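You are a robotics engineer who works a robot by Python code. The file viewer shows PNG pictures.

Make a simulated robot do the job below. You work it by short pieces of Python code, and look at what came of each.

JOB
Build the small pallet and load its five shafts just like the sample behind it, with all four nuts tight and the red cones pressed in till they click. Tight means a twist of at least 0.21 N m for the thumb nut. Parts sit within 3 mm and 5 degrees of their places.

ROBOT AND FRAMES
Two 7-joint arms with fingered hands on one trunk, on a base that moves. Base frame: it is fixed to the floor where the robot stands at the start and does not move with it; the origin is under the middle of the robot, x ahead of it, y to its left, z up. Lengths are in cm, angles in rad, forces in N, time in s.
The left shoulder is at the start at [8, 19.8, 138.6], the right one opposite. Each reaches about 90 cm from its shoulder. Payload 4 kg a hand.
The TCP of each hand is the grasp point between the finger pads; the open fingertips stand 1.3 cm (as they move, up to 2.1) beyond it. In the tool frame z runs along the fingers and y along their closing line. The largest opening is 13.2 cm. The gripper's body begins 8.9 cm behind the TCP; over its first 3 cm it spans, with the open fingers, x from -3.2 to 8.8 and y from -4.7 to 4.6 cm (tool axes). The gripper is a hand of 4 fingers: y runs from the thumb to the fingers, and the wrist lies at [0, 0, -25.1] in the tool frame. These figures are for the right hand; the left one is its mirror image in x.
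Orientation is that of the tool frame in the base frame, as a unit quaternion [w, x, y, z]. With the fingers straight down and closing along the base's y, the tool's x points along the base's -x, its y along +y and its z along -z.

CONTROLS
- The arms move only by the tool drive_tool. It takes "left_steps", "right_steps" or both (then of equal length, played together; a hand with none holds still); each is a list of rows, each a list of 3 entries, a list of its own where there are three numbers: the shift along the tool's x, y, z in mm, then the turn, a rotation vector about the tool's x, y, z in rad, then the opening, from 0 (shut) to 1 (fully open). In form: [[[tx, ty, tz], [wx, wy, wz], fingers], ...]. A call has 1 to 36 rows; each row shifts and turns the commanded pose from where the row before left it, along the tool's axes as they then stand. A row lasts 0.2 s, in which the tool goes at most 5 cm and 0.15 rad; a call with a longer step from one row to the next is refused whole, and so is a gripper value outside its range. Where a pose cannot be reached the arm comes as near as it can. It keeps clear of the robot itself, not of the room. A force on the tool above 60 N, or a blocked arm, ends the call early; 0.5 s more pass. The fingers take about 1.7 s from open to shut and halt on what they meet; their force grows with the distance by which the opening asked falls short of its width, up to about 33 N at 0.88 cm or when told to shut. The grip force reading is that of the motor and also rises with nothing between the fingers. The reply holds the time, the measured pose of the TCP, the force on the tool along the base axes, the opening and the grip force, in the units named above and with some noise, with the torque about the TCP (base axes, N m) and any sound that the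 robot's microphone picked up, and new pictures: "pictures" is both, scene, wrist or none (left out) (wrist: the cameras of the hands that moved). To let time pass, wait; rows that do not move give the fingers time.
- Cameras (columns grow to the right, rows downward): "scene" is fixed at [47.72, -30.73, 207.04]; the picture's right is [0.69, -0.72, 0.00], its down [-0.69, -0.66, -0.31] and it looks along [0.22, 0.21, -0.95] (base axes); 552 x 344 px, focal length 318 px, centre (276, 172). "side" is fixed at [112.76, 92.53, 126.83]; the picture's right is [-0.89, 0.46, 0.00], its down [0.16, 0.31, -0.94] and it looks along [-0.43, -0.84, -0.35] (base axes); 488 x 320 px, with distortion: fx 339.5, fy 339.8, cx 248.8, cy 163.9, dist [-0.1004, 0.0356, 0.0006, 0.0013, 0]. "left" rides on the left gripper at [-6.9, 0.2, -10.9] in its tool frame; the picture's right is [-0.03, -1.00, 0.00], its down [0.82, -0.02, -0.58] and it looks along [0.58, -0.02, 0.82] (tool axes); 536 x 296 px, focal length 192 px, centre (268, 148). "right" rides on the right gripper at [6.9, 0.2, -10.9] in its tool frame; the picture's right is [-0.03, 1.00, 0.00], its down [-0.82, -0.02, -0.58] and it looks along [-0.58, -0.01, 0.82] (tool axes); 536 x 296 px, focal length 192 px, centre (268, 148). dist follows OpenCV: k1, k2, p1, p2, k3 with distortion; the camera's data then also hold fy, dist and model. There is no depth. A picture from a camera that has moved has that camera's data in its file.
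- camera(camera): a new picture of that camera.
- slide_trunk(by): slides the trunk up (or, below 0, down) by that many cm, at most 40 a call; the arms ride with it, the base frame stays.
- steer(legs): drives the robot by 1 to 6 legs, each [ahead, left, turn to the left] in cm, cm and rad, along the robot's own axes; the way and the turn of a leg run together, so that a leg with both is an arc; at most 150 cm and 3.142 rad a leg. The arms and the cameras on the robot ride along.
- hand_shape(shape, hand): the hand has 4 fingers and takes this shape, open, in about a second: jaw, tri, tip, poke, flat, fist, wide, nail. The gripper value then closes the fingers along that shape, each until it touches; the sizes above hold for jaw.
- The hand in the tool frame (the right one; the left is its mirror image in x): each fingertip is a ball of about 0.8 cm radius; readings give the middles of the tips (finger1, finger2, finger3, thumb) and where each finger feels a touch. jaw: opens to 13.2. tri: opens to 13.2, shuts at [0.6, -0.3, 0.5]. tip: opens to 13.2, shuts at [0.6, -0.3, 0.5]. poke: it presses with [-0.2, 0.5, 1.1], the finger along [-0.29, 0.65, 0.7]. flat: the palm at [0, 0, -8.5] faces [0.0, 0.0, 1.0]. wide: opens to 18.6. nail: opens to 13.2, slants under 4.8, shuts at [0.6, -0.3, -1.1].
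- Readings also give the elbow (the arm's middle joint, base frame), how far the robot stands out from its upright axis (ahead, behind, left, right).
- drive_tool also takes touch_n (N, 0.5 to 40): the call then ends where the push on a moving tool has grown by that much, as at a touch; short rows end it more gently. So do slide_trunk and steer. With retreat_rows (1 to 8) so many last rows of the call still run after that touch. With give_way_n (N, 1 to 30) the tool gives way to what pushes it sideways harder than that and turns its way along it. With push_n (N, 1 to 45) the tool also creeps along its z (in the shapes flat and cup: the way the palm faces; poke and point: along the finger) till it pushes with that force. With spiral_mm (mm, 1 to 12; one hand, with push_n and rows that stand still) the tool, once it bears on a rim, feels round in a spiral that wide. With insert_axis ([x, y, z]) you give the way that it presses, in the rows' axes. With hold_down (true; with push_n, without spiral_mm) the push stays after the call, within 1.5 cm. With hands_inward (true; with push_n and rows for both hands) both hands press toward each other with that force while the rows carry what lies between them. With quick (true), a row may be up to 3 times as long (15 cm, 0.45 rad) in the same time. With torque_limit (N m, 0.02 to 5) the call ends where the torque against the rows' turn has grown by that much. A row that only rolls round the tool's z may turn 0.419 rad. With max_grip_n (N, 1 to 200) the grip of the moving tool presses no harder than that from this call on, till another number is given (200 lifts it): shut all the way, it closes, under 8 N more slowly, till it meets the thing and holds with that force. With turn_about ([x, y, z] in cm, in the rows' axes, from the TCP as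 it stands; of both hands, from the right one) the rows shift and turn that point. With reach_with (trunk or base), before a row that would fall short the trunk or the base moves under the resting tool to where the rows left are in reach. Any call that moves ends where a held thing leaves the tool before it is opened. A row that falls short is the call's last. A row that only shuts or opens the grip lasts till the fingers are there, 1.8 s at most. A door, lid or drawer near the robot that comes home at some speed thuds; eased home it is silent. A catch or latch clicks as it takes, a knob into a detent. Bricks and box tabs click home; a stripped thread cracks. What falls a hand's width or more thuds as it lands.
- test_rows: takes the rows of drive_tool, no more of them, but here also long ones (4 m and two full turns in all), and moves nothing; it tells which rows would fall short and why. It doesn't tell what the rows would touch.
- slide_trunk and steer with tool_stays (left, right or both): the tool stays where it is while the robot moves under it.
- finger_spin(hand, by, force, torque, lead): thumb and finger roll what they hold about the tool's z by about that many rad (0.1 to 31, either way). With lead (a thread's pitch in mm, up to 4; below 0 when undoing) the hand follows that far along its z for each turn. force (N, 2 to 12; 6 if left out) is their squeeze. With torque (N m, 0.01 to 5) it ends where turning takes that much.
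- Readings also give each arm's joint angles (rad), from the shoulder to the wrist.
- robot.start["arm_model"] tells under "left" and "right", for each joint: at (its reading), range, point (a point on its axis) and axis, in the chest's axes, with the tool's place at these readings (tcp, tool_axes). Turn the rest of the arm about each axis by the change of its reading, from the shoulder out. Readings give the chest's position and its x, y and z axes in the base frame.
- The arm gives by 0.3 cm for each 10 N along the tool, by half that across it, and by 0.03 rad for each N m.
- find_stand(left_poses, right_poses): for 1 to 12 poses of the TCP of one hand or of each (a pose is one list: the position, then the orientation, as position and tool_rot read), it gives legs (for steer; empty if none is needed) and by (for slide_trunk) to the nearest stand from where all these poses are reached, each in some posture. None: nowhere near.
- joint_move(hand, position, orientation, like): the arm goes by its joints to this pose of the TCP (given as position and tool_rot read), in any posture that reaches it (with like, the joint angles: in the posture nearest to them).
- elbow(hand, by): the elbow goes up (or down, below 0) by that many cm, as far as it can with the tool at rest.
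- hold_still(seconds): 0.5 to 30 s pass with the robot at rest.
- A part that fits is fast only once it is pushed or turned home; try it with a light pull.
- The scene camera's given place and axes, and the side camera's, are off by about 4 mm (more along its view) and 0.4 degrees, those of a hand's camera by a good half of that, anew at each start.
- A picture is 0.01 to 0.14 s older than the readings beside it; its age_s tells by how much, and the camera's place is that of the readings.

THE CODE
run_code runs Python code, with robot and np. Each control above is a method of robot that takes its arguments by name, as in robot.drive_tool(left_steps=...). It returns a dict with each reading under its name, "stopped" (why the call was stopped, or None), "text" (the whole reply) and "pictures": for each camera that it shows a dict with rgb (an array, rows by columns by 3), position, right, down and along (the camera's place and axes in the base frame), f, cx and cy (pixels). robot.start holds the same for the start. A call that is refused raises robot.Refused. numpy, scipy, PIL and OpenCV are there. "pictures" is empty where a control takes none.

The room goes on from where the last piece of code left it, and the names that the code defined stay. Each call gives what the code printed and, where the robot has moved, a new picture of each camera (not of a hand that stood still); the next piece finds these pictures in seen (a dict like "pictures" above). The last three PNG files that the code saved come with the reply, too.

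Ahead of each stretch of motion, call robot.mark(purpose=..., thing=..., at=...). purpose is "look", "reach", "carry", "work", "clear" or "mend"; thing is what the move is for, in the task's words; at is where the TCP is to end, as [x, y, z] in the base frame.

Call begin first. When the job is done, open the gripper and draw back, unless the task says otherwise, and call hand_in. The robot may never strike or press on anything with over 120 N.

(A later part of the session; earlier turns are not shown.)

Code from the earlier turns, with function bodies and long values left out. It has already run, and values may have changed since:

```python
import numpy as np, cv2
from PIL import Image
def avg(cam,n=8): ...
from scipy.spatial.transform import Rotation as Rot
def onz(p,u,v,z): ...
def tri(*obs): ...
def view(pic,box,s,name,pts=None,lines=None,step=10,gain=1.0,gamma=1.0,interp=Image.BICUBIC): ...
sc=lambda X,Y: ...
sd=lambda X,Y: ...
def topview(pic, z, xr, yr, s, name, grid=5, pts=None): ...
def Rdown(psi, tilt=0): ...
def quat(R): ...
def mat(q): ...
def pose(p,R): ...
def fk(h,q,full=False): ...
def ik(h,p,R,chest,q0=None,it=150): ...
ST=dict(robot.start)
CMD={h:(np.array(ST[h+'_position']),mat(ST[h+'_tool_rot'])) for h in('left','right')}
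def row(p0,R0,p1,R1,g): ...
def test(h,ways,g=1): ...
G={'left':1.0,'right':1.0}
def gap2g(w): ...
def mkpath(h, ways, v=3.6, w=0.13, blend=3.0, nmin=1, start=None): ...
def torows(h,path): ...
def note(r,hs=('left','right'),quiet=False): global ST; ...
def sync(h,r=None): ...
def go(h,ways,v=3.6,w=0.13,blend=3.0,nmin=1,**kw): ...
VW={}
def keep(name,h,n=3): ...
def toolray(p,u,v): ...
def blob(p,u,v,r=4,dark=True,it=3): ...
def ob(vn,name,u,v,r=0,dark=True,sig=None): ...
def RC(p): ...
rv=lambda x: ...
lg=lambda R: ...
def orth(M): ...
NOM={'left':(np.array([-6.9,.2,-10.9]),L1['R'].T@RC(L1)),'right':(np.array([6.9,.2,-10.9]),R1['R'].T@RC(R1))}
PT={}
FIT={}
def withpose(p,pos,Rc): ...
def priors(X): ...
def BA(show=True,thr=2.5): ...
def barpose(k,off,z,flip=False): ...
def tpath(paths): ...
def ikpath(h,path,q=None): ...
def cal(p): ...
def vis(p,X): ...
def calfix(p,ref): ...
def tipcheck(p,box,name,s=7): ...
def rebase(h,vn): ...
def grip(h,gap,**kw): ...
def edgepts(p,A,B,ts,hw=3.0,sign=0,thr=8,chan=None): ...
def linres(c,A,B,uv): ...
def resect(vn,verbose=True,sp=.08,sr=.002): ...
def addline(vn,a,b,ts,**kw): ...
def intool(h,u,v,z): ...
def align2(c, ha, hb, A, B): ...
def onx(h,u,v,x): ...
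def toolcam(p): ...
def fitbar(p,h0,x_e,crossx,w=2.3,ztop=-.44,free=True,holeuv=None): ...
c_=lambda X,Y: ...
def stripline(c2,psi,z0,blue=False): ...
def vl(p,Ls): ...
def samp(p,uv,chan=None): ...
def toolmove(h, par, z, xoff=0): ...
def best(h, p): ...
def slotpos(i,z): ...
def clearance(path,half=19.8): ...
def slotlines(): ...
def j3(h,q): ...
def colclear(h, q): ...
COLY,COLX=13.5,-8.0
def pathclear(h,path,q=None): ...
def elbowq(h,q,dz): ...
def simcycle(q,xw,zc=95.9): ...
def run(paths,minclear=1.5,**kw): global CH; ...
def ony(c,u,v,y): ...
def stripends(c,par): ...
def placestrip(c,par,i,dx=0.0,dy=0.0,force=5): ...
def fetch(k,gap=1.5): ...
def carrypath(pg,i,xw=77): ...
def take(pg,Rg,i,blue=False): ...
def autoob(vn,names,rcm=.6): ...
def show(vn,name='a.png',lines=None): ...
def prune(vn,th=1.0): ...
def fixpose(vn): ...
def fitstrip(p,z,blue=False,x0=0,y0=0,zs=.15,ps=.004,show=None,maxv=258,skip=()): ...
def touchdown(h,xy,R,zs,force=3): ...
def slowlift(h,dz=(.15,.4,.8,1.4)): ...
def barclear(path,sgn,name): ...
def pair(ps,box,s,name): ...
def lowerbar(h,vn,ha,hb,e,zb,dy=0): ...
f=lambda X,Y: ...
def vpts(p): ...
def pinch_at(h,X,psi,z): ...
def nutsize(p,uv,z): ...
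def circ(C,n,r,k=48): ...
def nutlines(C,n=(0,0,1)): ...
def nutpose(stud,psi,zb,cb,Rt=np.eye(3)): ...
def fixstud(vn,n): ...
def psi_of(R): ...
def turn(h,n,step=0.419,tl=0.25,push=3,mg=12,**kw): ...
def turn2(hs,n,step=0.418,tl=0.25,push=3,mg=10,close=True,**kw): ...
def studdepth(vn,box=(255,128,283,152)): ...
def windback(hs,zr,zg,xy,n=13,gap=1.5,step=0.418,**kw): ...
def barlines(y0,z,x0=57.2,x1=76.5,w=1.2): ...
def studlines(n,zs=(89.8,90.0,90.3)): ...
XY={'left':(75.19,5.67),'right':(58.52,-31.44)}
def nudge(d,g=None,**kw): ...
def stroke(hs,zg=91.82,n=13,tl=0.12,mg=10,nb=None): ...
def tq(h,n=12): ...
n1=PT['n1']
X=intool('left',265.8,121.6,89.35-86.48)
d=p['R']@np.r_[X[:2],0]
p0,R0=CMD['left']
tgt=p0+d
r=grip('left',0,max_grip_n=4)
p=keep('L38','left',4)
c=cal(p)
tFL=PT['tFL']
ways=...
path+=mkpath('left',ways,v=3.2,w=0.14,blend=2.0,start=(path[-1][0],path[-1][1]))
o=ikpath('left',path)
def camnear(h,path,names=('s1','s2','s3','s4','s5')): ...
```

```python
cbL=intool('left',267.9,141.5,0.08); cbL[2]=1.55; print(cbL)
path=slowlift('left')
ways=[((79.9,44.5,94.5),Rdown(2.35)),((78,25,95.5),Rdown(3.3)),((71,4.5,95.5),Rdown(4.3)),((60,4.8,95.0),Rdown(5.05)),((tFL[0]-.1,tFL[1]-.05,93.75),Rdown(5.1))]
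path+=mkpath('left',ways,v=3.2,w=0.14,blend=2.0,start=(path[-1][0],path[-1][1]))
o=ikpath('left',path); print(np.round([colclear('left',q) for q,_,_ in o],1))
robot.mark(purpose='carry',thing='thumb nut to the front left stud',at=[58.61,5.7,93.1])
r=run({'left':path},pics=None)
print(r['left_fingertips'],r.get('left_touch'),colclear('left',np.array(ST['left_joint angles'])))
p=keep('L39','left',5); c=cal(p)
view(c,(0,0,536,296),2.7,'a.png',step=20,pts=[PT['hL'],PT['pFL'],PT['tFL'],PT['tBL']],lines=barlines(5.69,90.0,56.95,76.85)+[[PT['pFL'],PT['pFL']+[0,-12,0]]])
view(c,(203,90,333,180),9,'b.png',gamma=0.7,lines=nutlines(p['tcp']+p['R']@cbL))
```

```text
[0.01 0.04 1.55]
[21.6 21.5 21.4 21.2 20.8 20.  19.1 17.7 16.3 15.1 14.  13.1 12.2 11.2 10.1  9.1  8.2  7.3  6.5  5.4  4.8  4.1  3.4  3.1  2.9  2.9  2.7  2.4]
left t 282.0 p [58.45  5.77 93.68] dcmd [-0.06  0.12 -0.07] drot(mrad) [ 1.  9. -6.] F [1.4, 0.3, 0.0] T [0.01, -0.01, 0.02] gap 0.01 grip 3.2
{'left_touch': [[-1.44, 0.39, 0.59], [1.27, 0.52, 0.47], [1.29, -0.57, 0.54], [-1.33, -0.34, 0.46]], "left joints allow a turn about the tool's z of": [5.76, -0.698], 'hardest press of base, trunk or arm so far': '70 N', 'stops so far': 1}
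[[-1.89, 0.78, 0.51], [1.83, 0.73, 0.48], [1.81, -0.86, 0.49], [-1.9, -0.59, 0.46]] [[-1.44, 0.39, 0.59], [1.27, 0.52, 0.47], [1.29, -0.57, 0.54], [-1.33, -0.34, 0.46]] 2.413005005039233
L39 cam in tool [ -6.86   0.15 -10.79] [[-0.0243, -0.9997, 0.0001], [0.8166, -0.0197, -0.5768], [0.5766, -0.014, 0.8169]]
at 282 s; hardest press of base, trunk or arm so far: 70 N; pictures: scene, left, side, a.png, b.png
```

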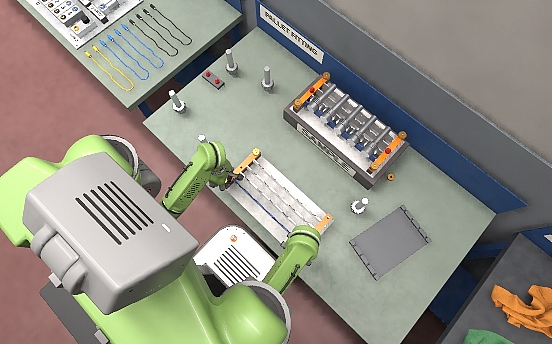

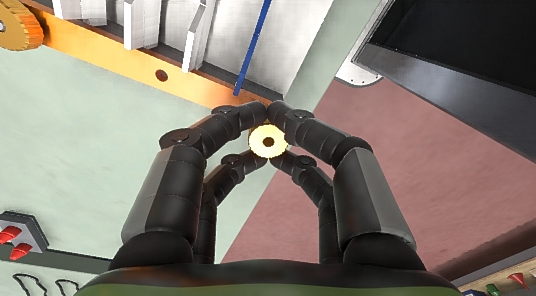

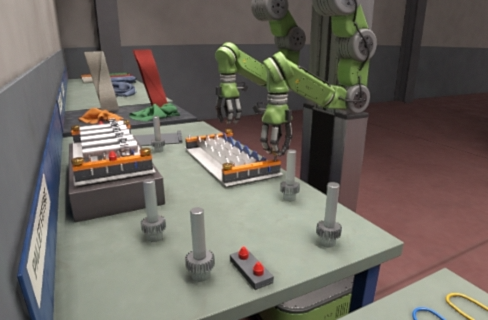

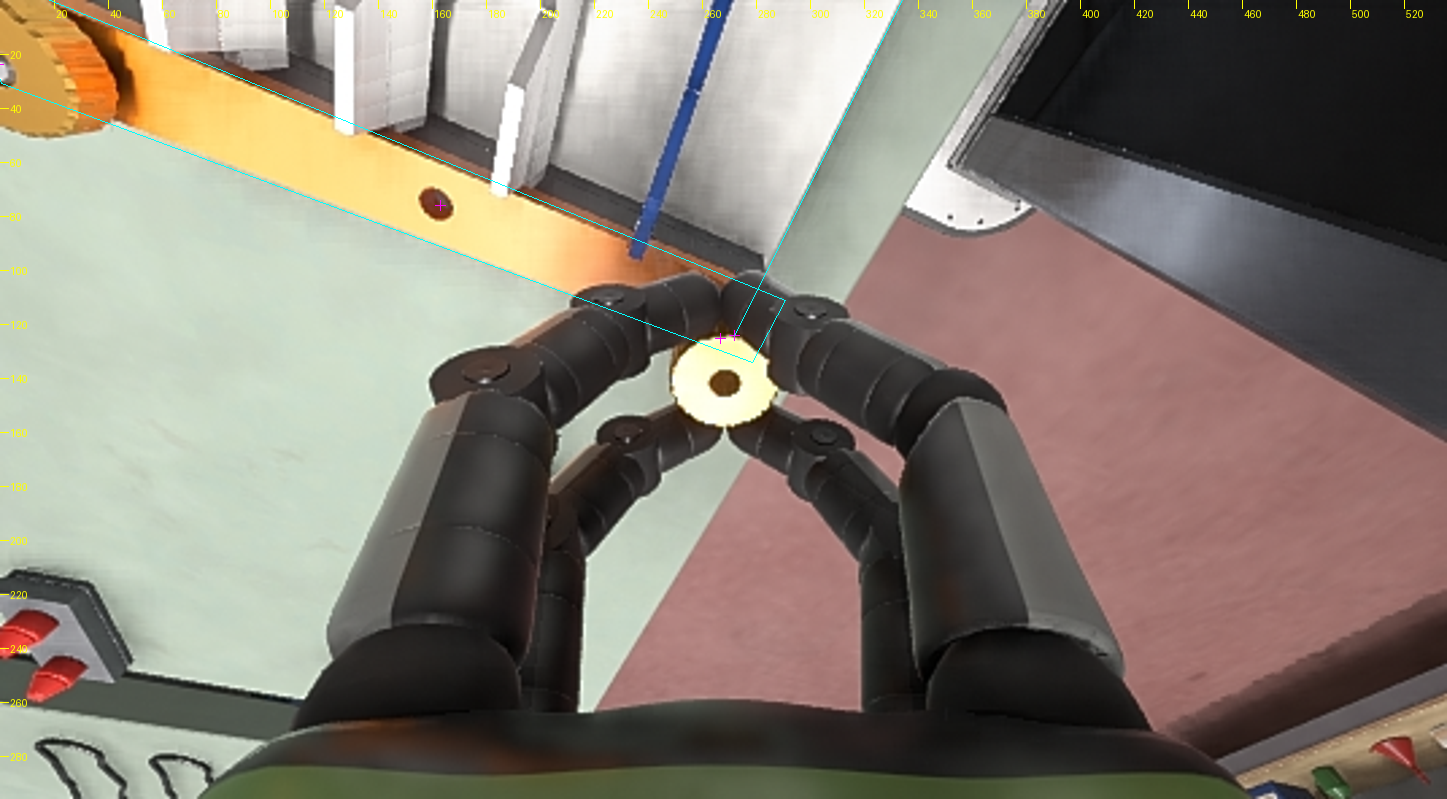

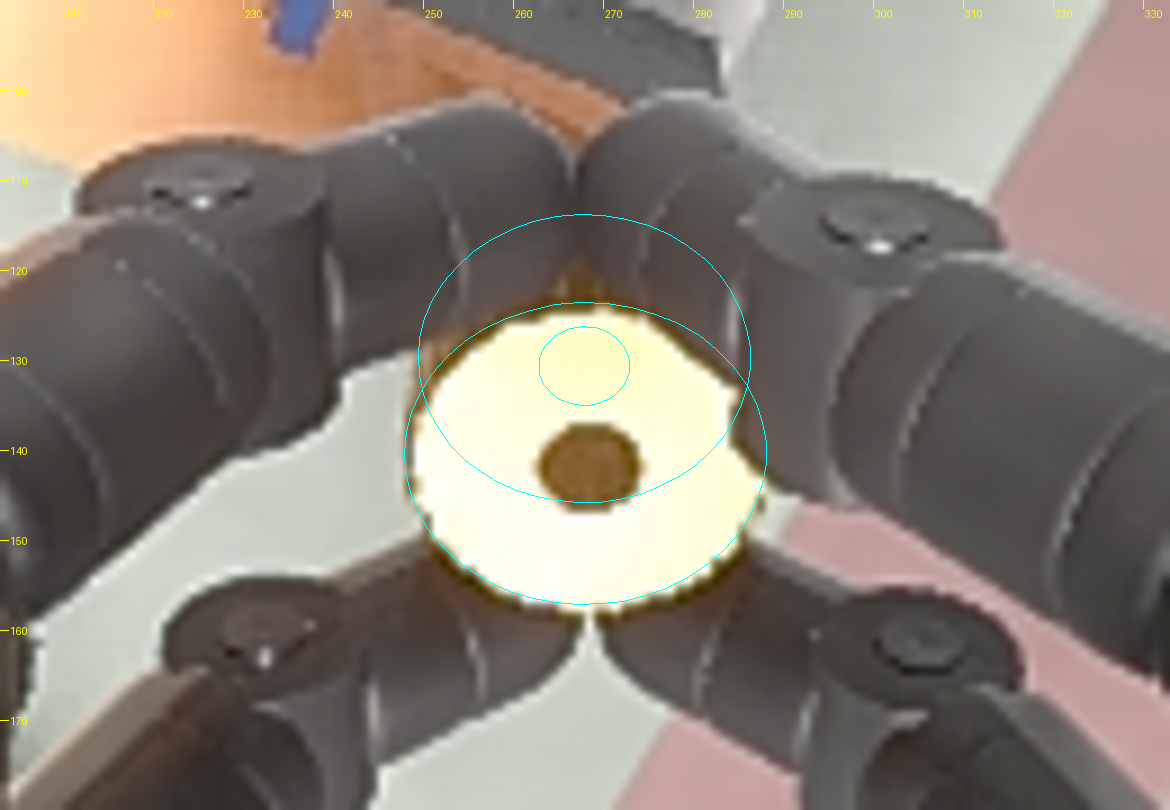

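```python
PT['hL']=np.r_[(PT['tFL'][:2]+PT['tBL'][:2])/2,90.0]; PT['hR']=np.r_[(PT['tFR'][:2]+PT['tBR'][:2])/2,90.0]
ob('L39','hL',161.5,75.3,r=7)
addline('L39','pFL','pFR',np.linspace(.13,.36,8),hw=3.5)
c=resect('L39'); s=c['R'].T@(PT['tFL']-c['tcp']); cbL=intool('left',268.4,141.8,0.08); cbL[2]=1.55; print('stud in tool',s,'nut',cbL)
d=c['R']@np.r_[(s-cbL)[:2],0]; print(d)
```

```text
L39 tcp [58.37  5.78 93.58] fit-read [-0.08  0.01 -0.1 ] [ 0.6 -0.   0.2] fit-cmd [-0.14  0.13 -0.17] [ 1.8  8.9 -5.9]
  res [('hL', [0.1, 0.0])] [('pFLpFR', [0.1, 0.1, 0.0, 0.0, -0.0])]
stud in tool [-0.18  0.21  2.04] nut [0.03 0.   1.55]
[ 0.27 -0.12 -0.  ]
at 282 s; hardest press of base, trunk or arm so far: 70 N; pictures: none, as the robot has not moved
```

```python
p0,R0=CMD['left']; p0=p0+[0.26,-0.11,0]
r=run({'left':[(p0+[0,0,-d],R0,G['left']) for d in [.05,.15,.3,.45,.6,.75,.9,1.05,1.2,1.35,1.5]]},touch_n=4,check=False,pics=None)
print(r['left_fingertips'],r.get('left_touch'))
p=keep('L40','left',5); c=cal(p)
view(c,(203,90,333,180),9,'a.png',gamma=1.3,pts=[PT['tFL']])
```

```text
left t 284.5 p [58.74  5.65 92.21] dcmd [-0.03  0.11 -0.04] drot(mrad) [ 1.  9. -8.] F [-0.8, -1.4, 2.4] T [0.0, -0.04, 0.01] gap 0.01 grip 4.4
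{'left_touch': [None, [1.56, 0.15, 0.49], [1.53, -0.37, 0.4], None], "left joints allow a turn about the tool's z of": [5.76, -0.524], 'hardest press of base, trunk or arm so far': '70 N', 'stops so far': 1}
[[-1.78, 0.65, 0.39], [1.8, 0.52, 0.43], [1.81, -0.76, 0.38], [-1.85, -0.6, 0.49]] [None, [1.56, 0.15, 0.49], [1.53, -0.37, 0.4], None]
L40 cam in tool [ -6.97   0.16 -10.91] [[-0.0237, -0.9998, 0.0015], [0.8164, -0.0202, -0.5773], [0.5772, -0.0125, 0.8166]]
at 285 s; hardest press of base, trunk or arm so far: 70 N; pictures: scene, left, side, a.png
```

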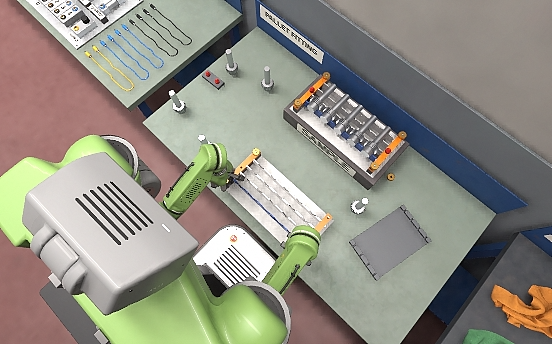

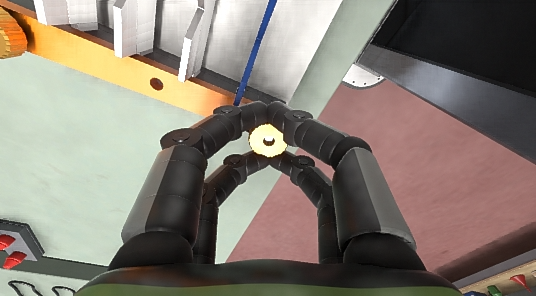

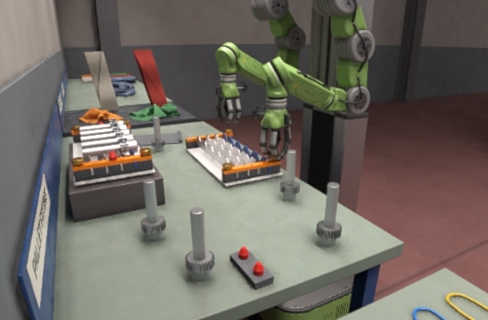

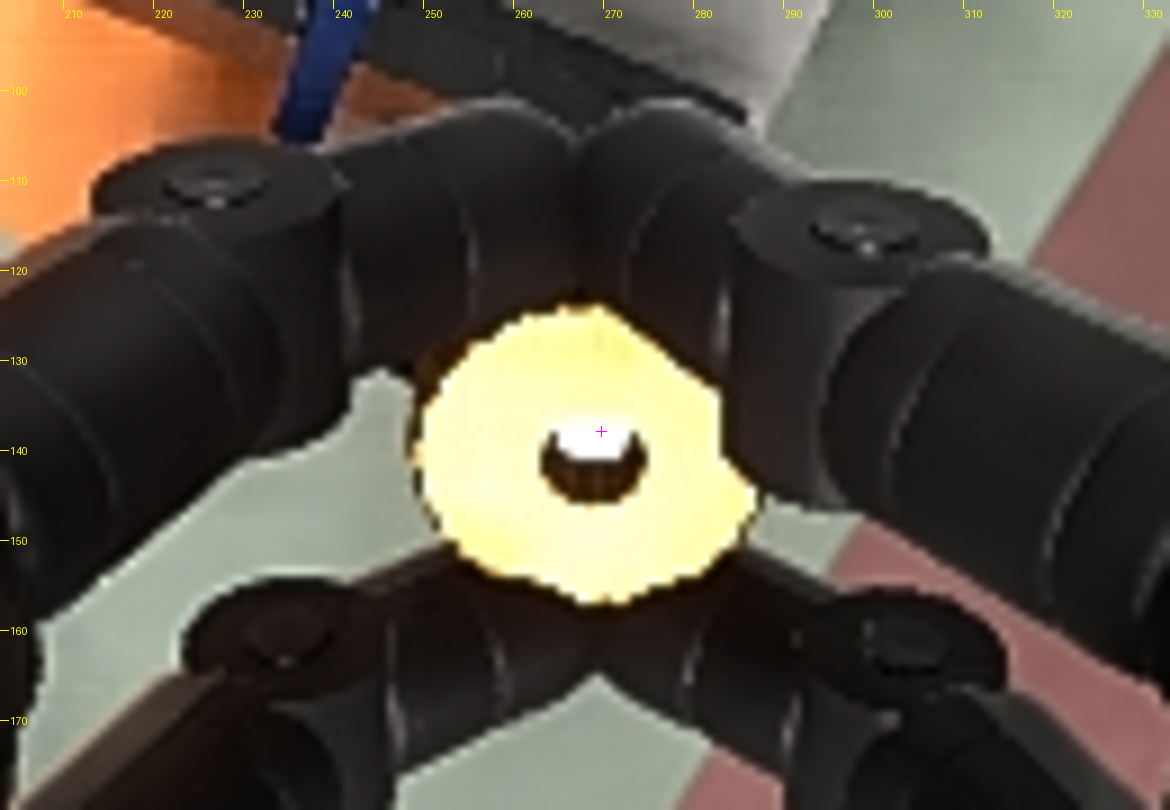

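```python
CH=np.array(ST['chest position']); q=np.array(ST['left_joint angles']); print(q,colclear('left',q))
P,R=CMD['left']
for q0 in [[0,-0.37,-0.02,2.45,1.88,2.82,2.7],[0,-.63,.41,2.19,2.1,2.58,0],[0,-.96,.94,1.87,2.26,2.36,0],[0,-1.1,1.2,1.7,2.3,2.3,0],[0,-1.15,1.5,1.5,2.3,2.3,0]]:
    q1,e,pts=ik('left',P,R,CH,np.r_[q0[:6],q[6]]); print(np.round(q1,2),round(e,4),round(colclear('left',q1),2),pts[2].round(1),pts[3].round(1))
print(COLX,COLY)
```

```text
[-0.03 -0.51  0.24  2.27  2.01  2.68  2.42] 2.9031131339163316
[-0.03 -0.35 -0.05  2.43  1.95  2.74  2.37] 0.0001 4.92 [ 33.    6.3 124. ] [ 29.8   6.4 107.1]
[-0.03 -0.61  0.4   2.18  2.08  2.59  2.5 ] 0.0 2.3 [ 29.2   6.4 126. ] [ 29.3   6.4 108.8]
[-0.03 -0.9   0.86  1.89  2.27  2.35  2.69] 0.0001 2.23 [ 25.6   6.5 129.4] [ 28.4   6.4 112.5]
[-0.03 -1.04  1.06  1.76  2.35  2.23  2.77] 0.0 2.23 [ 24.3   6.6 131.3] [ 28.2   6.5 114.6]
[-0.03 -1.15  1.21  1.66  2.4   2.14  2.82] 0.0 2.25 [ 23.5   6.6 132.9] [ 28.1   6.5 116.3]
-8.0 13.5
at 285 s; hardest press of base, trunk or arm so far: 70 N; pictures: none, as the robot has not moved
```

```python
robot.mark(purpose='work',thing='front left thumb nut: screw it down',at=[58.61,5.7,91.8])
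r=turn2(['left'],13,push=3,tl=0.15,mg=8,close=False)
p=keep('L41','left',4)
XY['left']=(58.61,5.70)
r=stroke(['left'],zg=91.9)
p2=keep('L42','left',4)
pair([p,p2],(213,90,323,180),6.5,'a.png')
```

```text
left t 287.6 p [58.62  5.74 92.01] dcmd [0. 0. 0.] drot(mrad) [0. 0. 0.] F [-4.0, 0.3, -0.3] T [-0.02, -0.02, 0.04] gap 0.01 grip 8.5
{'left_touch': [[-1.58, 0.38, 0.38], [1.22, 0.02, 0.24], [1.27, -0.48, 0.31], [-1.63, -0.22, 0.13]], "left joints allow a turn about the tool's z of": [0.349, -5.934], 'hardest press of base, trunk or arm so far': '70 N', 'stops so far': 1}
left dz -0.2 turned 5.44 psi -0.35 [[-1.73, 0.72, 0.58], [1.7, -0.02, 0.19], [1.77, -0.57, 0.34], [-1.98, -0.02, 0.31]] [-0.03, -1.061, 1.07, 1.754, 2.356, 2.204, -2.67]
L41 cam in tool [ -6.9    0.28 -10.9 ] [[-0.0228, -0.9997, 0.0027], [0.8179, -0.0202, -0.5751], [0.575, -0.0109, 0.8181]]
[[-1.8, 1.34, 0.5], [1.79, 1.45, 0.52], [1.77, -1.49, 0.54], [-1.88, -1.67, 0.49]] [[-2.1, 2.27, 0.67], None, None, None]
left open [58.77, 5.72, 91.89] 1.52
left closed [58.78, 5.72, 91.77] [-2.0, 1.9, 0.2] [[-1.84, 0.59, 0.5], [1.88, 0.49, 0.43], [1.8, -0.89, 0.59], [-1.85, -0.63, 0.46]] 10.1
left t 296.9 p [58.53  5.82 91.69] dcmd [0. 0. 0.] drot(mrad) [0. 0. 0.] F [-5.6, 4.1, -0.8] T [-0.02, -0.02, 0.05] gap 0.0 grip 10.3
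{'left_touch': [[-1.52, 0.42, 0.48], [1.35, 0.11, 0.29], [1.41, -0.35, 0.37], [-1.6, -0.17, 0.42]], "left joints allow a turn about the tool's z of": [0.349, -5.934], 'hardest press of base, trunk or arm so far': '70 N', 'stops so far': 1}
left dz -0.08 turned 5.44 psi -0.35 [[-1.79, 0.65, 0.52], [1.88, 0.22, 0.27], [1.79, -0.41, 0.31], [-2.02, -0.5, 0.44]] [-0.019, -1.0, 0.979, 1.81, 2.342, 2.243, -2.702]
L42 cam in tool [ -7.     0.33 -10.81] [[-0.0275, -0.9997, 0.0026], [0.8162, -0.0239, -0.5772], [0.5771, -0.0137, 0.8165]]
at 297 s; hardest press of base, trunk or arm so far: 70 N; pictures: scene, left, side, a.png
```

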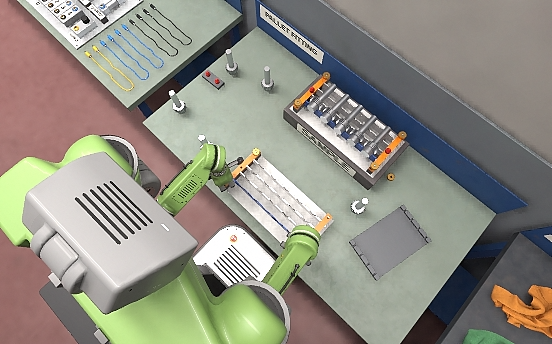

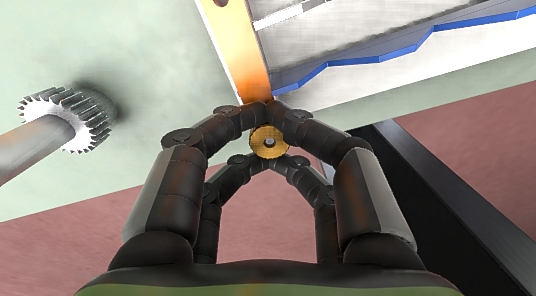

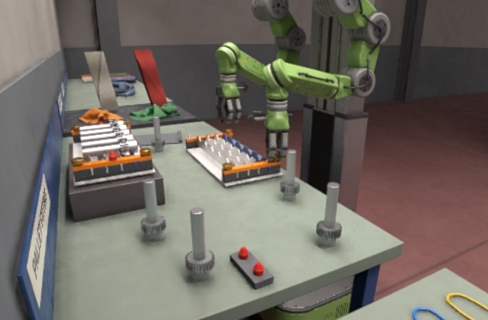

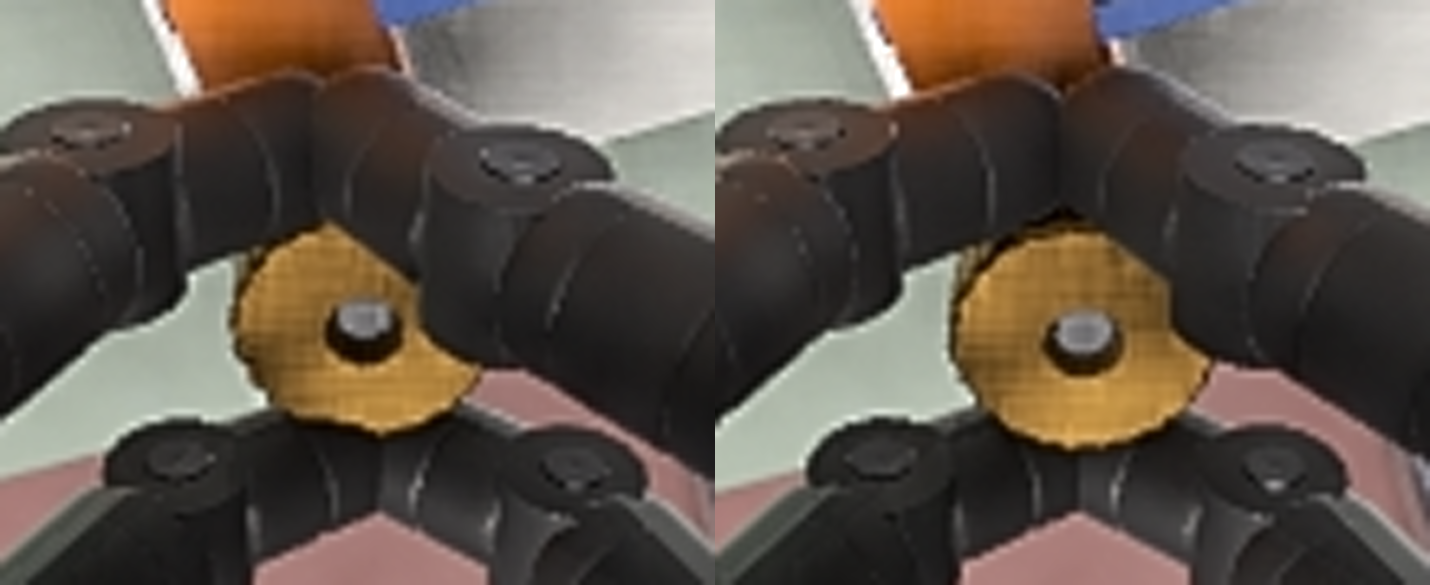

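```python
def stroke(h,zg=91.85,n=13,tl=0.12,mg=10,nb=13,step=0.418):
    p,R=CMD[h]; g=gap2g(1.45); path=[(p,R,g)]
    p=np.r_[XY[h],92.15]; R=Rdown(psi_of(R)); path.append((p,R,g))
    for i in range(nb):
        R=R@Rot.from_euler('z',-step).as_matrix(); path.append((p,R,g))
    p=np.r_[XY[h],zg]; path.append((p,R,gap2g(1.0)))
    r=run({h:path},check=False,pics=None,quiet=True)
    e=np.array(r[h+'_position'])-p; print('open',r[h+'_position'],r.get(h+'_touch'),r[h+'_ft_force'])
    CMD[h]=(p+0.6*e,R); p=CMD[h][0]
    r=run({h:[(p,R,0.0)]},check=False,pics=None,max_grip_n=mg,quiet=True)
    r=robot.drive_tool(**{h+'_steps':[[[0,0,0],[0,0,step],0.0]]*n},torque_limit=tl,max_grip_n=mg); R0=R
    if r['stopped']: sync(h,r)
    else: CMD[h]=(p,R@Rot.from_euler('z',n*step).as_matrix())
    note(r,[h]); print('psi',round(psi_of(CMD[h][1]),2),r[h+'_fingertips'])
    return r
XY['left']=(58.52,5.70)
ps=[]
for i in range(3):
    r=stroke('left'); ps.append(keep('L43_%d'%i,'left',4))
    if r['stopped']: break
pair(ps,(228,105,308,170),6,'a.png')
```

```text
open [58.67, 5.53, 92.07] [None, None, [1.2, -0.86, 0.58], None] [0.8, 0.4, 0.3]
left t 305.8 p [58.55  5.72 91.93] dcmd [-0.06  0.12 -0.05] drot(mrad) [ 6. -3.  4.] F [-3.9, 8.0, -0.5] T [0.01, -0.04, 0.03] gap 0.0 grip 10.0
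{'left_touch': [[-1.61, 0.4, 0.49], [1.3, 0.02, 0.29], [1.31, -0.27, 0.24], None], "left joints allow a turn about the tool's z of": [0.349, -5.934], 'hardest press of base, trunk or arm so far': '70 N', 'stops so far': 1}
psi -0.35 [[-1.85, 0.85, 0.46], [1.78, 0.13, 0.3], [1.7, -0.48, 0.31], [-1.99, -0.39, 0.43]]
L43_0 cam in tool [ -6.96   0.33 -10.87] [[-0.0262, -0.9997, 0.001], [0.8152, -0.0219, -0.5788], [0.5787, -0.0143, 0.8155]]
open [58.55, 5.65, 92.04] [[-1.3, 0.58, 0.31], [1.33, 0.66, 0.43], [1.3, -0.66, 0.42], [-1.23, -0.65, 0.38]] [0.3, 1.3, 0.1]
left t 315.3 p [58.59  5.86 91.9 ] dcmd [ 0.05  0.19 -0.06] drot(mrad) [ 4. -1. -0.] F [-0.7, 4.3, 1.1] T [-0.02, -0.01, 0.03] gap 0.0 grip 9.8
{'left_touch': [[-1.62, 0.51, 0.49], None, None, None], "left joints allow a turn about the tool's z of": [0.349, -5.934], 'hardest press of base, trunk or arm so far': '70 N', 'stops so far': 1}
psi -0.35 [[-1.86, 0.77, 0.4], [1.75, 0.03, 0.36], [1.8, -0.5, 0.4], [-2.04, -0.08, 0.21]]
L43_1 cam in tool [ -6.93   0.24 -10.88] [[-0.0267, -0.9996, 0.0], [0.816, -0.0219, -0.5776], [0.5774, -0.0154, 0.8163]]
open [58.68, 5.69, 91.92] [[-1.38, 0.39, 0.27], [1.3, 0.52, 0.28], [1.33, -0.55, 0.33], [-1.27, -0.49, 0.26]] [-0.2, 0.7, 0.2]
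left t 324.0 p [58.57  5.87 91.93] dcmd [-0.05  0.18  0.04] drot(mrad) [ 4.  1. -2.] F [-1.9, 4.5, 0.5] T [-0.02, -0.05, 0.06] gap 0.26 grip 10.1
{'left_touch': [[-1.6, 0.27, 0.3], [1.3, 0.15, 0.19], [1.35, -0.42, 0.25], [-1.57, -0.22, 0.22]], "left joints allow a turn about the tool's z of": [0.349, -5.934], 'hardest press of base, trunk or arm so far': '70 N', 'stops so far': 1}
psi -0.35 [[-1.87, 0.66, 0.38], [1.78, 0.33, 0.27], [1.82, -0.39, 0.28], [-2.0, -0.43, 0.29]]
L43_2 cam in tool [ -7.05   0.32 -10.76] [[-0.0268, -0.9996, -0.0003], [0.8165, -0.0218, -0.5769], [0.5767, -0.0157, 0.8169]]
at 324 s; hardest press of base, trunk or arm so far: 70 N; pictures: scene, side, a.png
```

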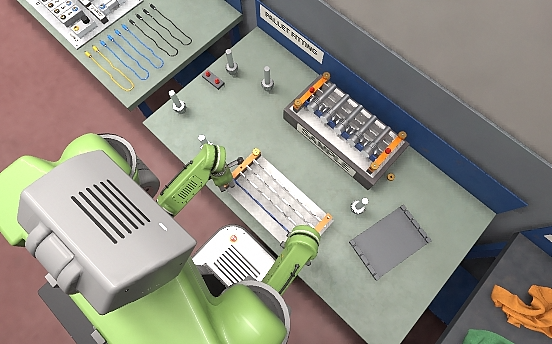

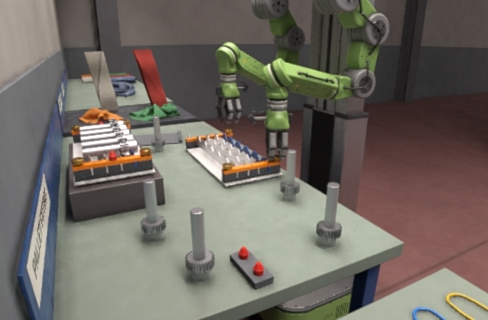

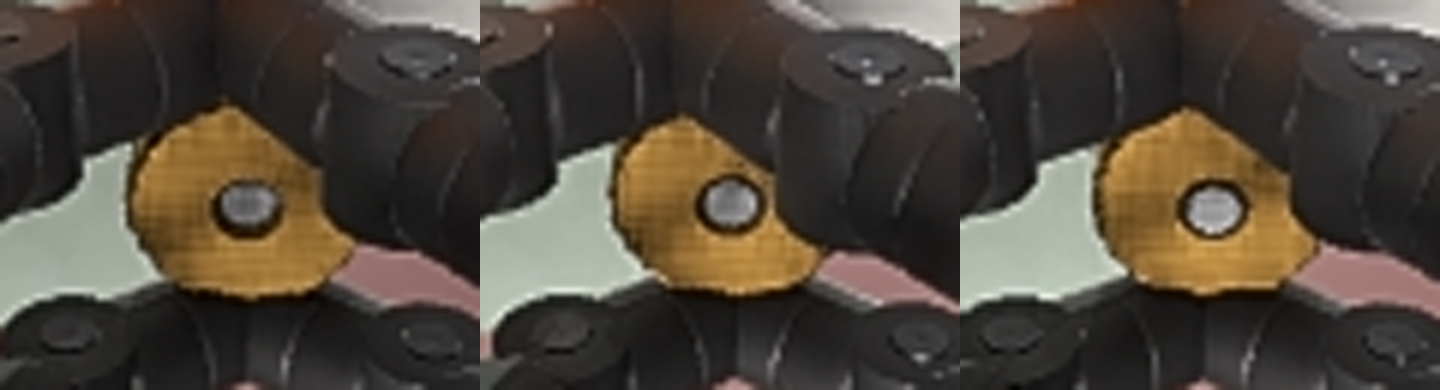

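```python
r=stroke('left',zg=91.72); p=keep('L44','left',4); pair([p],(228,105,308,170),6,'a.png')
```

```text
open [58.51, 5.88, 91.79] [[-1.33, 1.33, 0.5], None, None, None] [0.7, 0.0, 0.0]
left t 331.0 p [58.66  5.67 91.62] dcmd [0. 0. 0.] drot(mrad) [0. 0. 0.] F [2.3, -2.1, -0.1] T [0.0, -0.02, -0.07] gap 0.02 grip 9.8
STOPPED stopped in row 2 (left hand): the torque grew by the amount asked; the commanded pose is now the measured one
{'left_touch': [[-1.39, 0.41, 0.35], [1.4, 0.08, 0.24], [1.39, -0.2, 0.27], [-1.41, -0.24, 0.21]], "left joints allow a turn about the tool's z of": [5.585, -0.698], 'hardest press of base, trunk or arm so far': '70 N', 'stops so far': 1, 'stopped in row 2 (left hand)': 'the torque grew by the amount asked; the commanded pose is now the measured one'}
psi -1.42 [[-1.81, 0.54, 0.45], [1.75, 0.24, 0.3], [1.78, -0.28, 0.3], [-1.94, -0.31, 0.25]]
L44 cam in tool [ -6.91   0.23 -10.72] [[-0.0275, -0.9995, -0.0003], [0.8149, -0.0222, -0.5791], [0.5789, -0.0162, 0.8153]]
at 331 s; hardest press of base, trunk or arm so far: 70 N; pictures: scene, left, side, a.png
```

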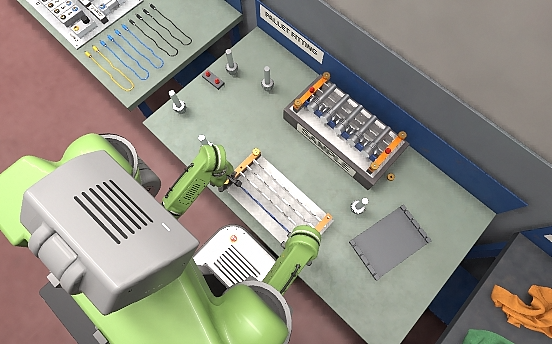

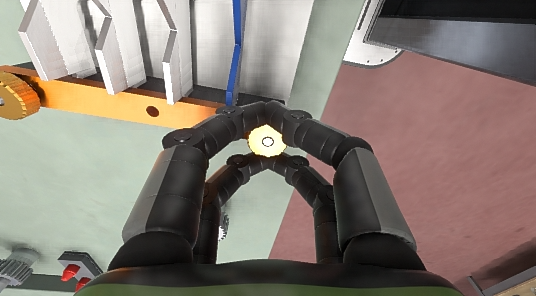

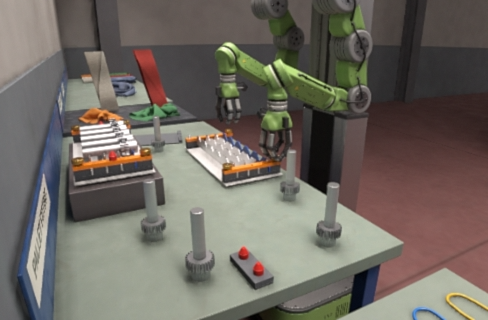

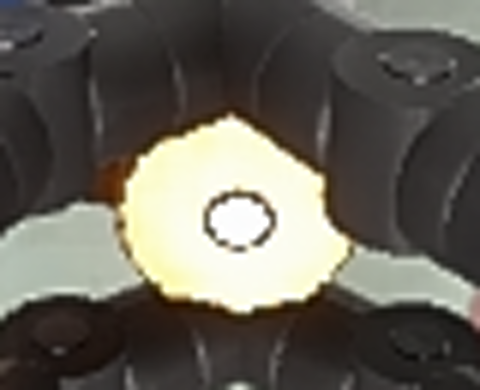

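```python
robot.mark(purpose='work',thing='front left thumb nut: tighten',at=[58.61,5.7,91.65])
r=turn2(['left'],24,step=0.05,push=0,tl=0.38,mg=14,close=False)
```

```text
left t 339.5 p [58.86  5.56 91.81] dcmd [0. 0. 0.] drot(mrad) [0. 0. 0.] F [2.5, -5.4, 0.8] T [0.0, -0.01, 0.23] gap 0.01 grip 14.1
STOPPED stopped in row 24 (left hand): the torque grew by the amount asked; the commanded pose is now the measured one
{'left_touch': [None, None, None, [-1.68, 0.1, 0.19]], "left joints allow a turn about the tool's z of": [4.363, -1.745], 'hardest press of base, trunk or arm so far': '70 N', 'stops so far': 1, 'stopped in row 24 (left hand)': 'the torque grew by the amount asked; the commanded pose is now the measured one'}
left dz 0.19 turned 1.1 psi -2.52 [[-1.84, 0.77, 0.64], [1.8, -0.22, 0.35], [1.84, -0.8, 0.57], [-2.11, 0.44, 0.12]] [-0.03, -0.527, 0.232, 2.251, 2.117, 2.552, 1.199]
at 340 s; hardest press of base, trunk or arm so far: 70 N; pictures: scene, left, side
```

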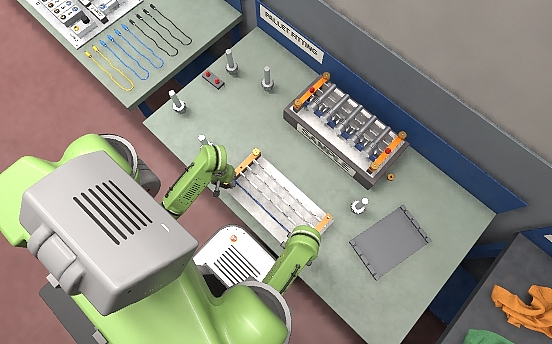

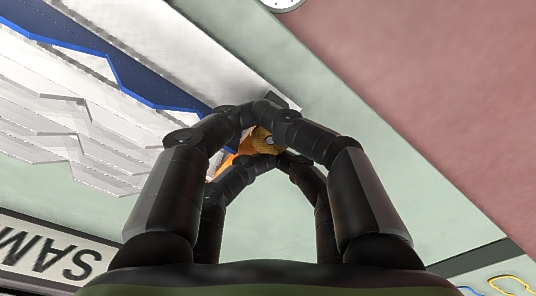

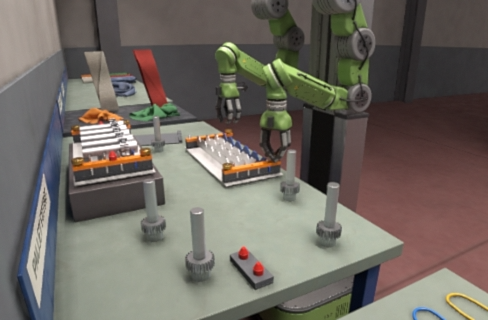

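```python
r=robot.drive_tool(left_steps=[[[0,0,0],[0,0,0.02],0]]*2+[[[0,0,0],[0,0,0],0]]*2,max_grip_n=14); sync('left',r); note(r,['left']); print(r['left_fingertips'])
```

```text
left t 340.7 p [58.86  5.55 91.83] dcmd [0. 0. 0.] drot(mrad) [0. 0. 0.] F [3.2, -4.4, 0.2] T [0.01, -0.03, 0.28] gap 0.01 grip 13.7
{'left_mean force': [3.36, -3.78, 0.14], 'left_touch': [None, None, None, [-1.7, 0.04, 0.31]], 'right_mean force': [0.11, -0.01, -0.27], "left joints allow a turn about the tool's z of": [4.363, -1.92], 'hardest press of base, trunk or arm so far': '70 N', 'stops so far': 1}
[[-1.77, 0.87, 0.54], [1.8, -0.22, 0.35], [1.84, -0.8, 0.57], [-2.11, 0.44, 0.12]]
at 341 s; hardest press of base, trunk or arm so far: 70 N; pictures: scene, side
```

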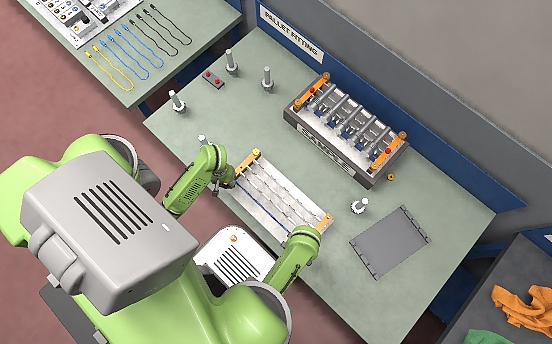

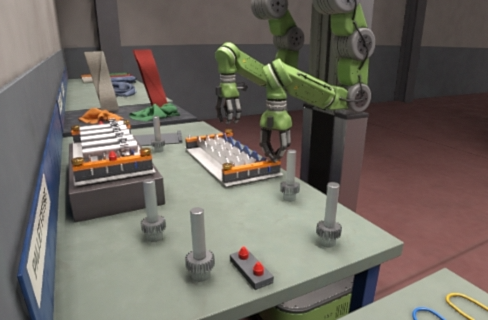

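```python
robot.mark(purpose='clear',thing='front left thumb nut',at=[59.5,5.2,96])
p,R=CMD['left']; g=gap2g(1.6)
r=run({'left':[(p,R,g),(p+[0,0,.6],R,g),(p+[0,0,2],R,gap2g(2.2)),(p+[0.6,-.3,4.2],R,gap2g(3.0))]},check=False,pics=None)
pl=keep('L45','left',5)
view(cal(pl),(0,0,536,296),2.7,'a.png',step=20)
ims=[]
for vn,box in [('L36',(275,160,345,220)),('L37',(280,180,350,240)),('L39',(0,205,70,265))]:
    view(cal(VW[vn]),box,7,'t.png',gamma=0.8); ims.append(np.array(Image.open('t.png')))
Image.fromarray(np.hstack(ims)).save('b.png')
pd,_=avg('side',10); view(pd,(215,230,305,295),14,'c.png',gamma=0.8)
```

```text
left t 343.0 p [59.22  5.35 95.85] dcmd [-0.24  0.1  -0.18] drot(mrad) [-2.  1. -6.] F [1.3, -0.6, -0.5] T [0.03, 0.0, -0.03] gap 3.08 grip 0.1
{"left joints allow a turn about the tool's z of": [4.363, -2.094], 'hardest press of base, trunk or arm so far': '70 N', 'stops so far': 1}
L45 cam in tool [ -6.92   0.19 -10.87] [[-0.0252, -0.9997, -0.002], [0.8143, -0.0193, -0.58], [0.5798, -0.0162, 0.8146]]
at 343 s; hardest press of base, trunk or arm so far: 70 N; pictures: scene, left, side, t.png, b.png, c.png
```

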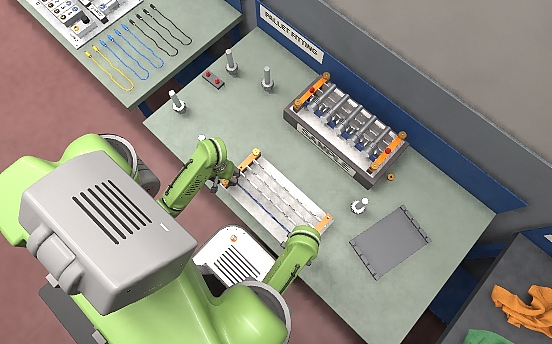

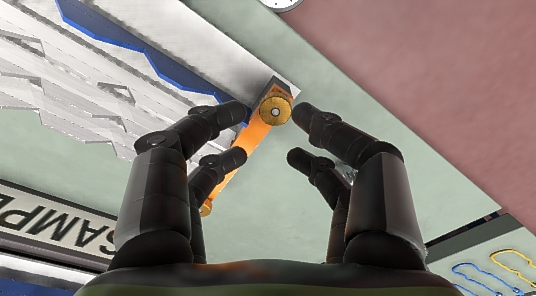

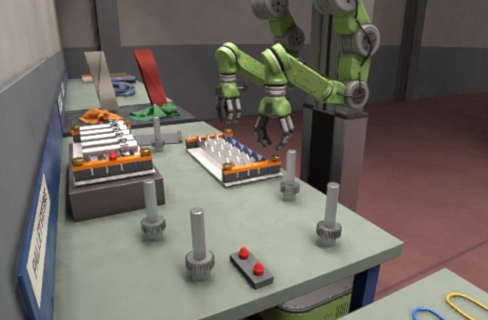

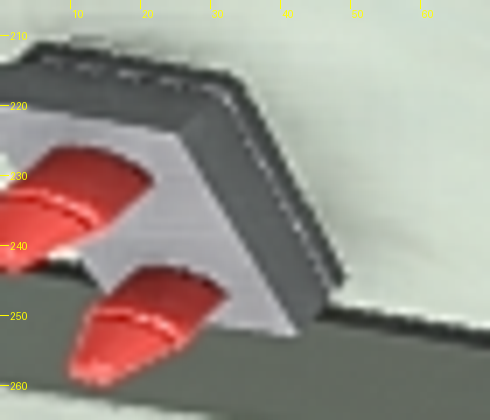

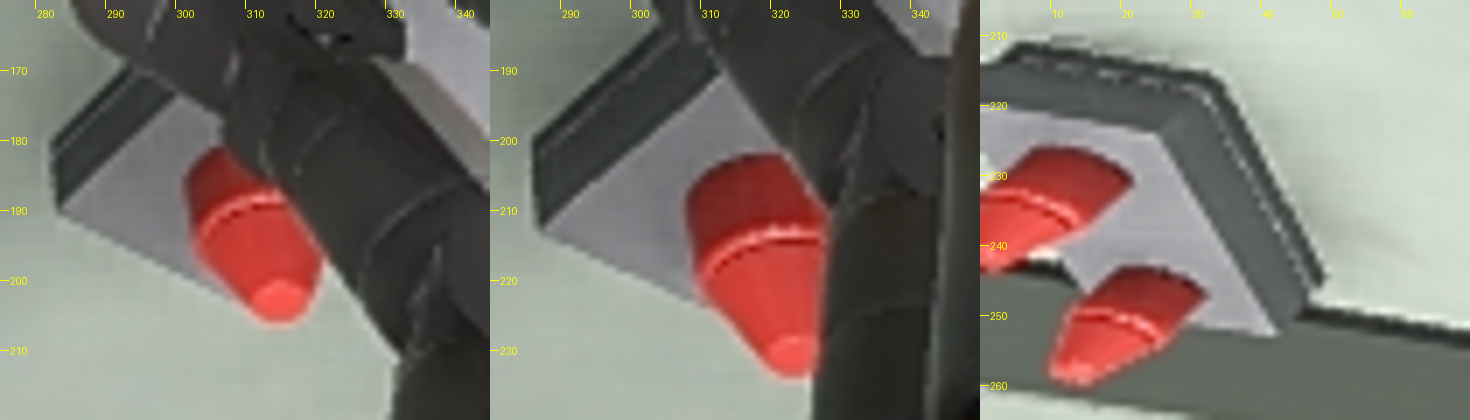

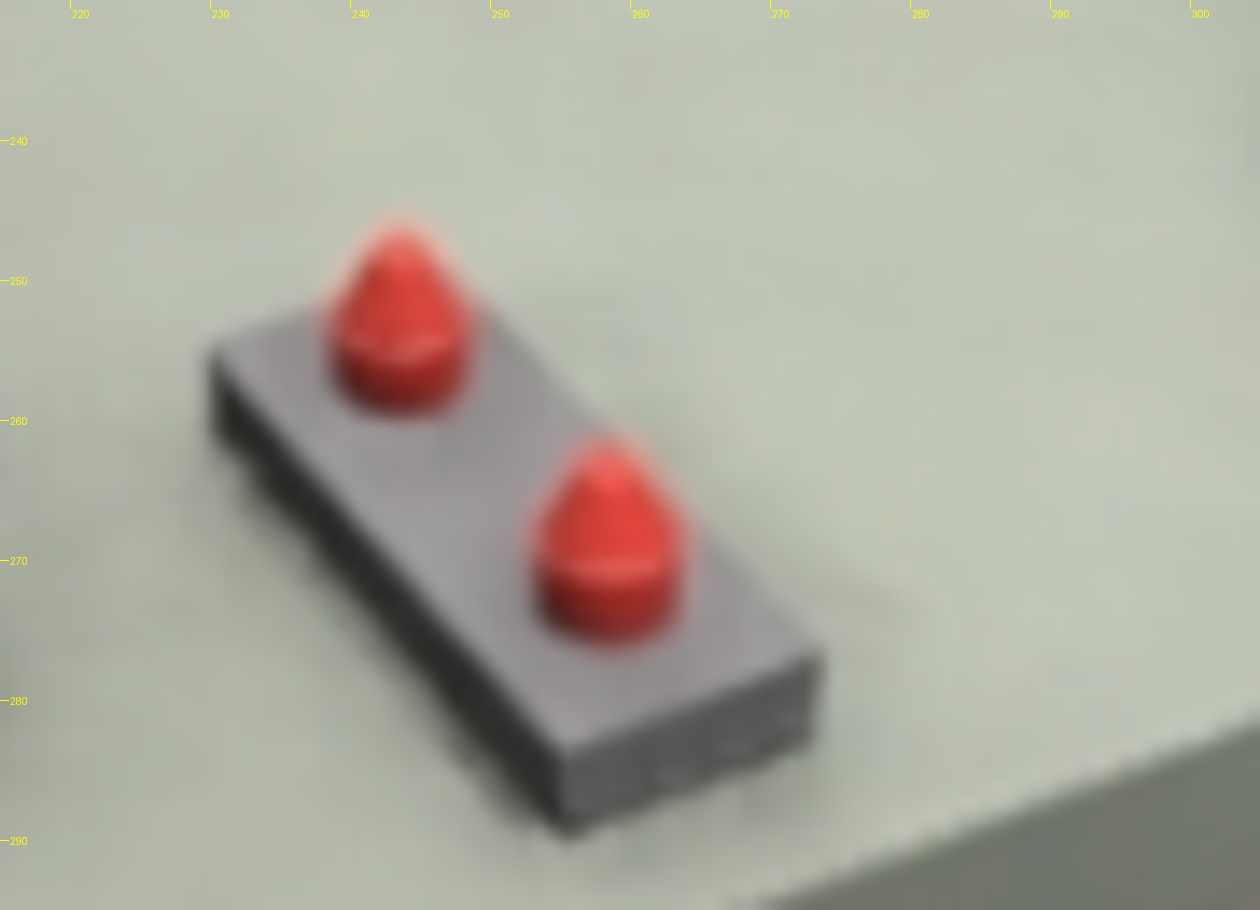

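```python
pdc=calfix(pd,'D0')
X2,e=tri((cal(VW['L36']),314.5,203.0),(cal(VW['L37']),323.3,230.9),(pdc,243.7,247.8)); print(X2,e)
X1,e=tri((FIT['L39'],13,258.3),(pdc,258.6,262.9)); print(X1,e)
def conelines(C,z0=86.6,h1=1.0,h2=2.55,r=0.97,rt=.36):
    return [circ(np.r_[C[:2],z0],(0,0,1),r),circ(np.r_[C[:2],z0+h1],(0,0,1),r),circ(np.r_[C[:2],z0+h2],(0,0,1),rt)]
z0=X2[2]-2.55
ims=[]
for vn,box in [('L36',(275,160,345,220)),('L37',(280,180,350,240)),('L39',(0,205,70,265))]:
    view(cal(VW[vn]) if vn!='L39' else FIT[vn],box,7,'t.png',gamma=0.8,lines=conelines(X2,z0)+conelines(X1,z0)); ims.append(np.array(Image.open('t.png')))
Image.fromarray(np.hstack(ims)).save('b.png')
view(pdc,(215,230,305,295),14,'c.png',gamma=0.8,lines=conelines(X2,z0)+conelines(X1,z0))
for uv in [(255.3,283.5),(273.5,276.5),(230,254.7)]: print(onz(pdc,*uv,z0))
print(onz(pdc,255.5,290,85.0))
```

```text
[87.99 42.28 88.64] [array([ 0.3, -0.1]), array([-0.1, -0.7]), array([-0.1, -0.3])]
[87.63 47.86 88.59] [array([-0.5, -0.1]), array([0.4, 0. ])]
[89.44 49.89 86.09]
[85.57 49.71 86.09]
[89.9  39.96 86.09]
[89.6  50.29 85.  ]
at 343 s; hardest press of base, trunk or arm so far: 70 N; pictures: t.png, b.png, c.png
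```

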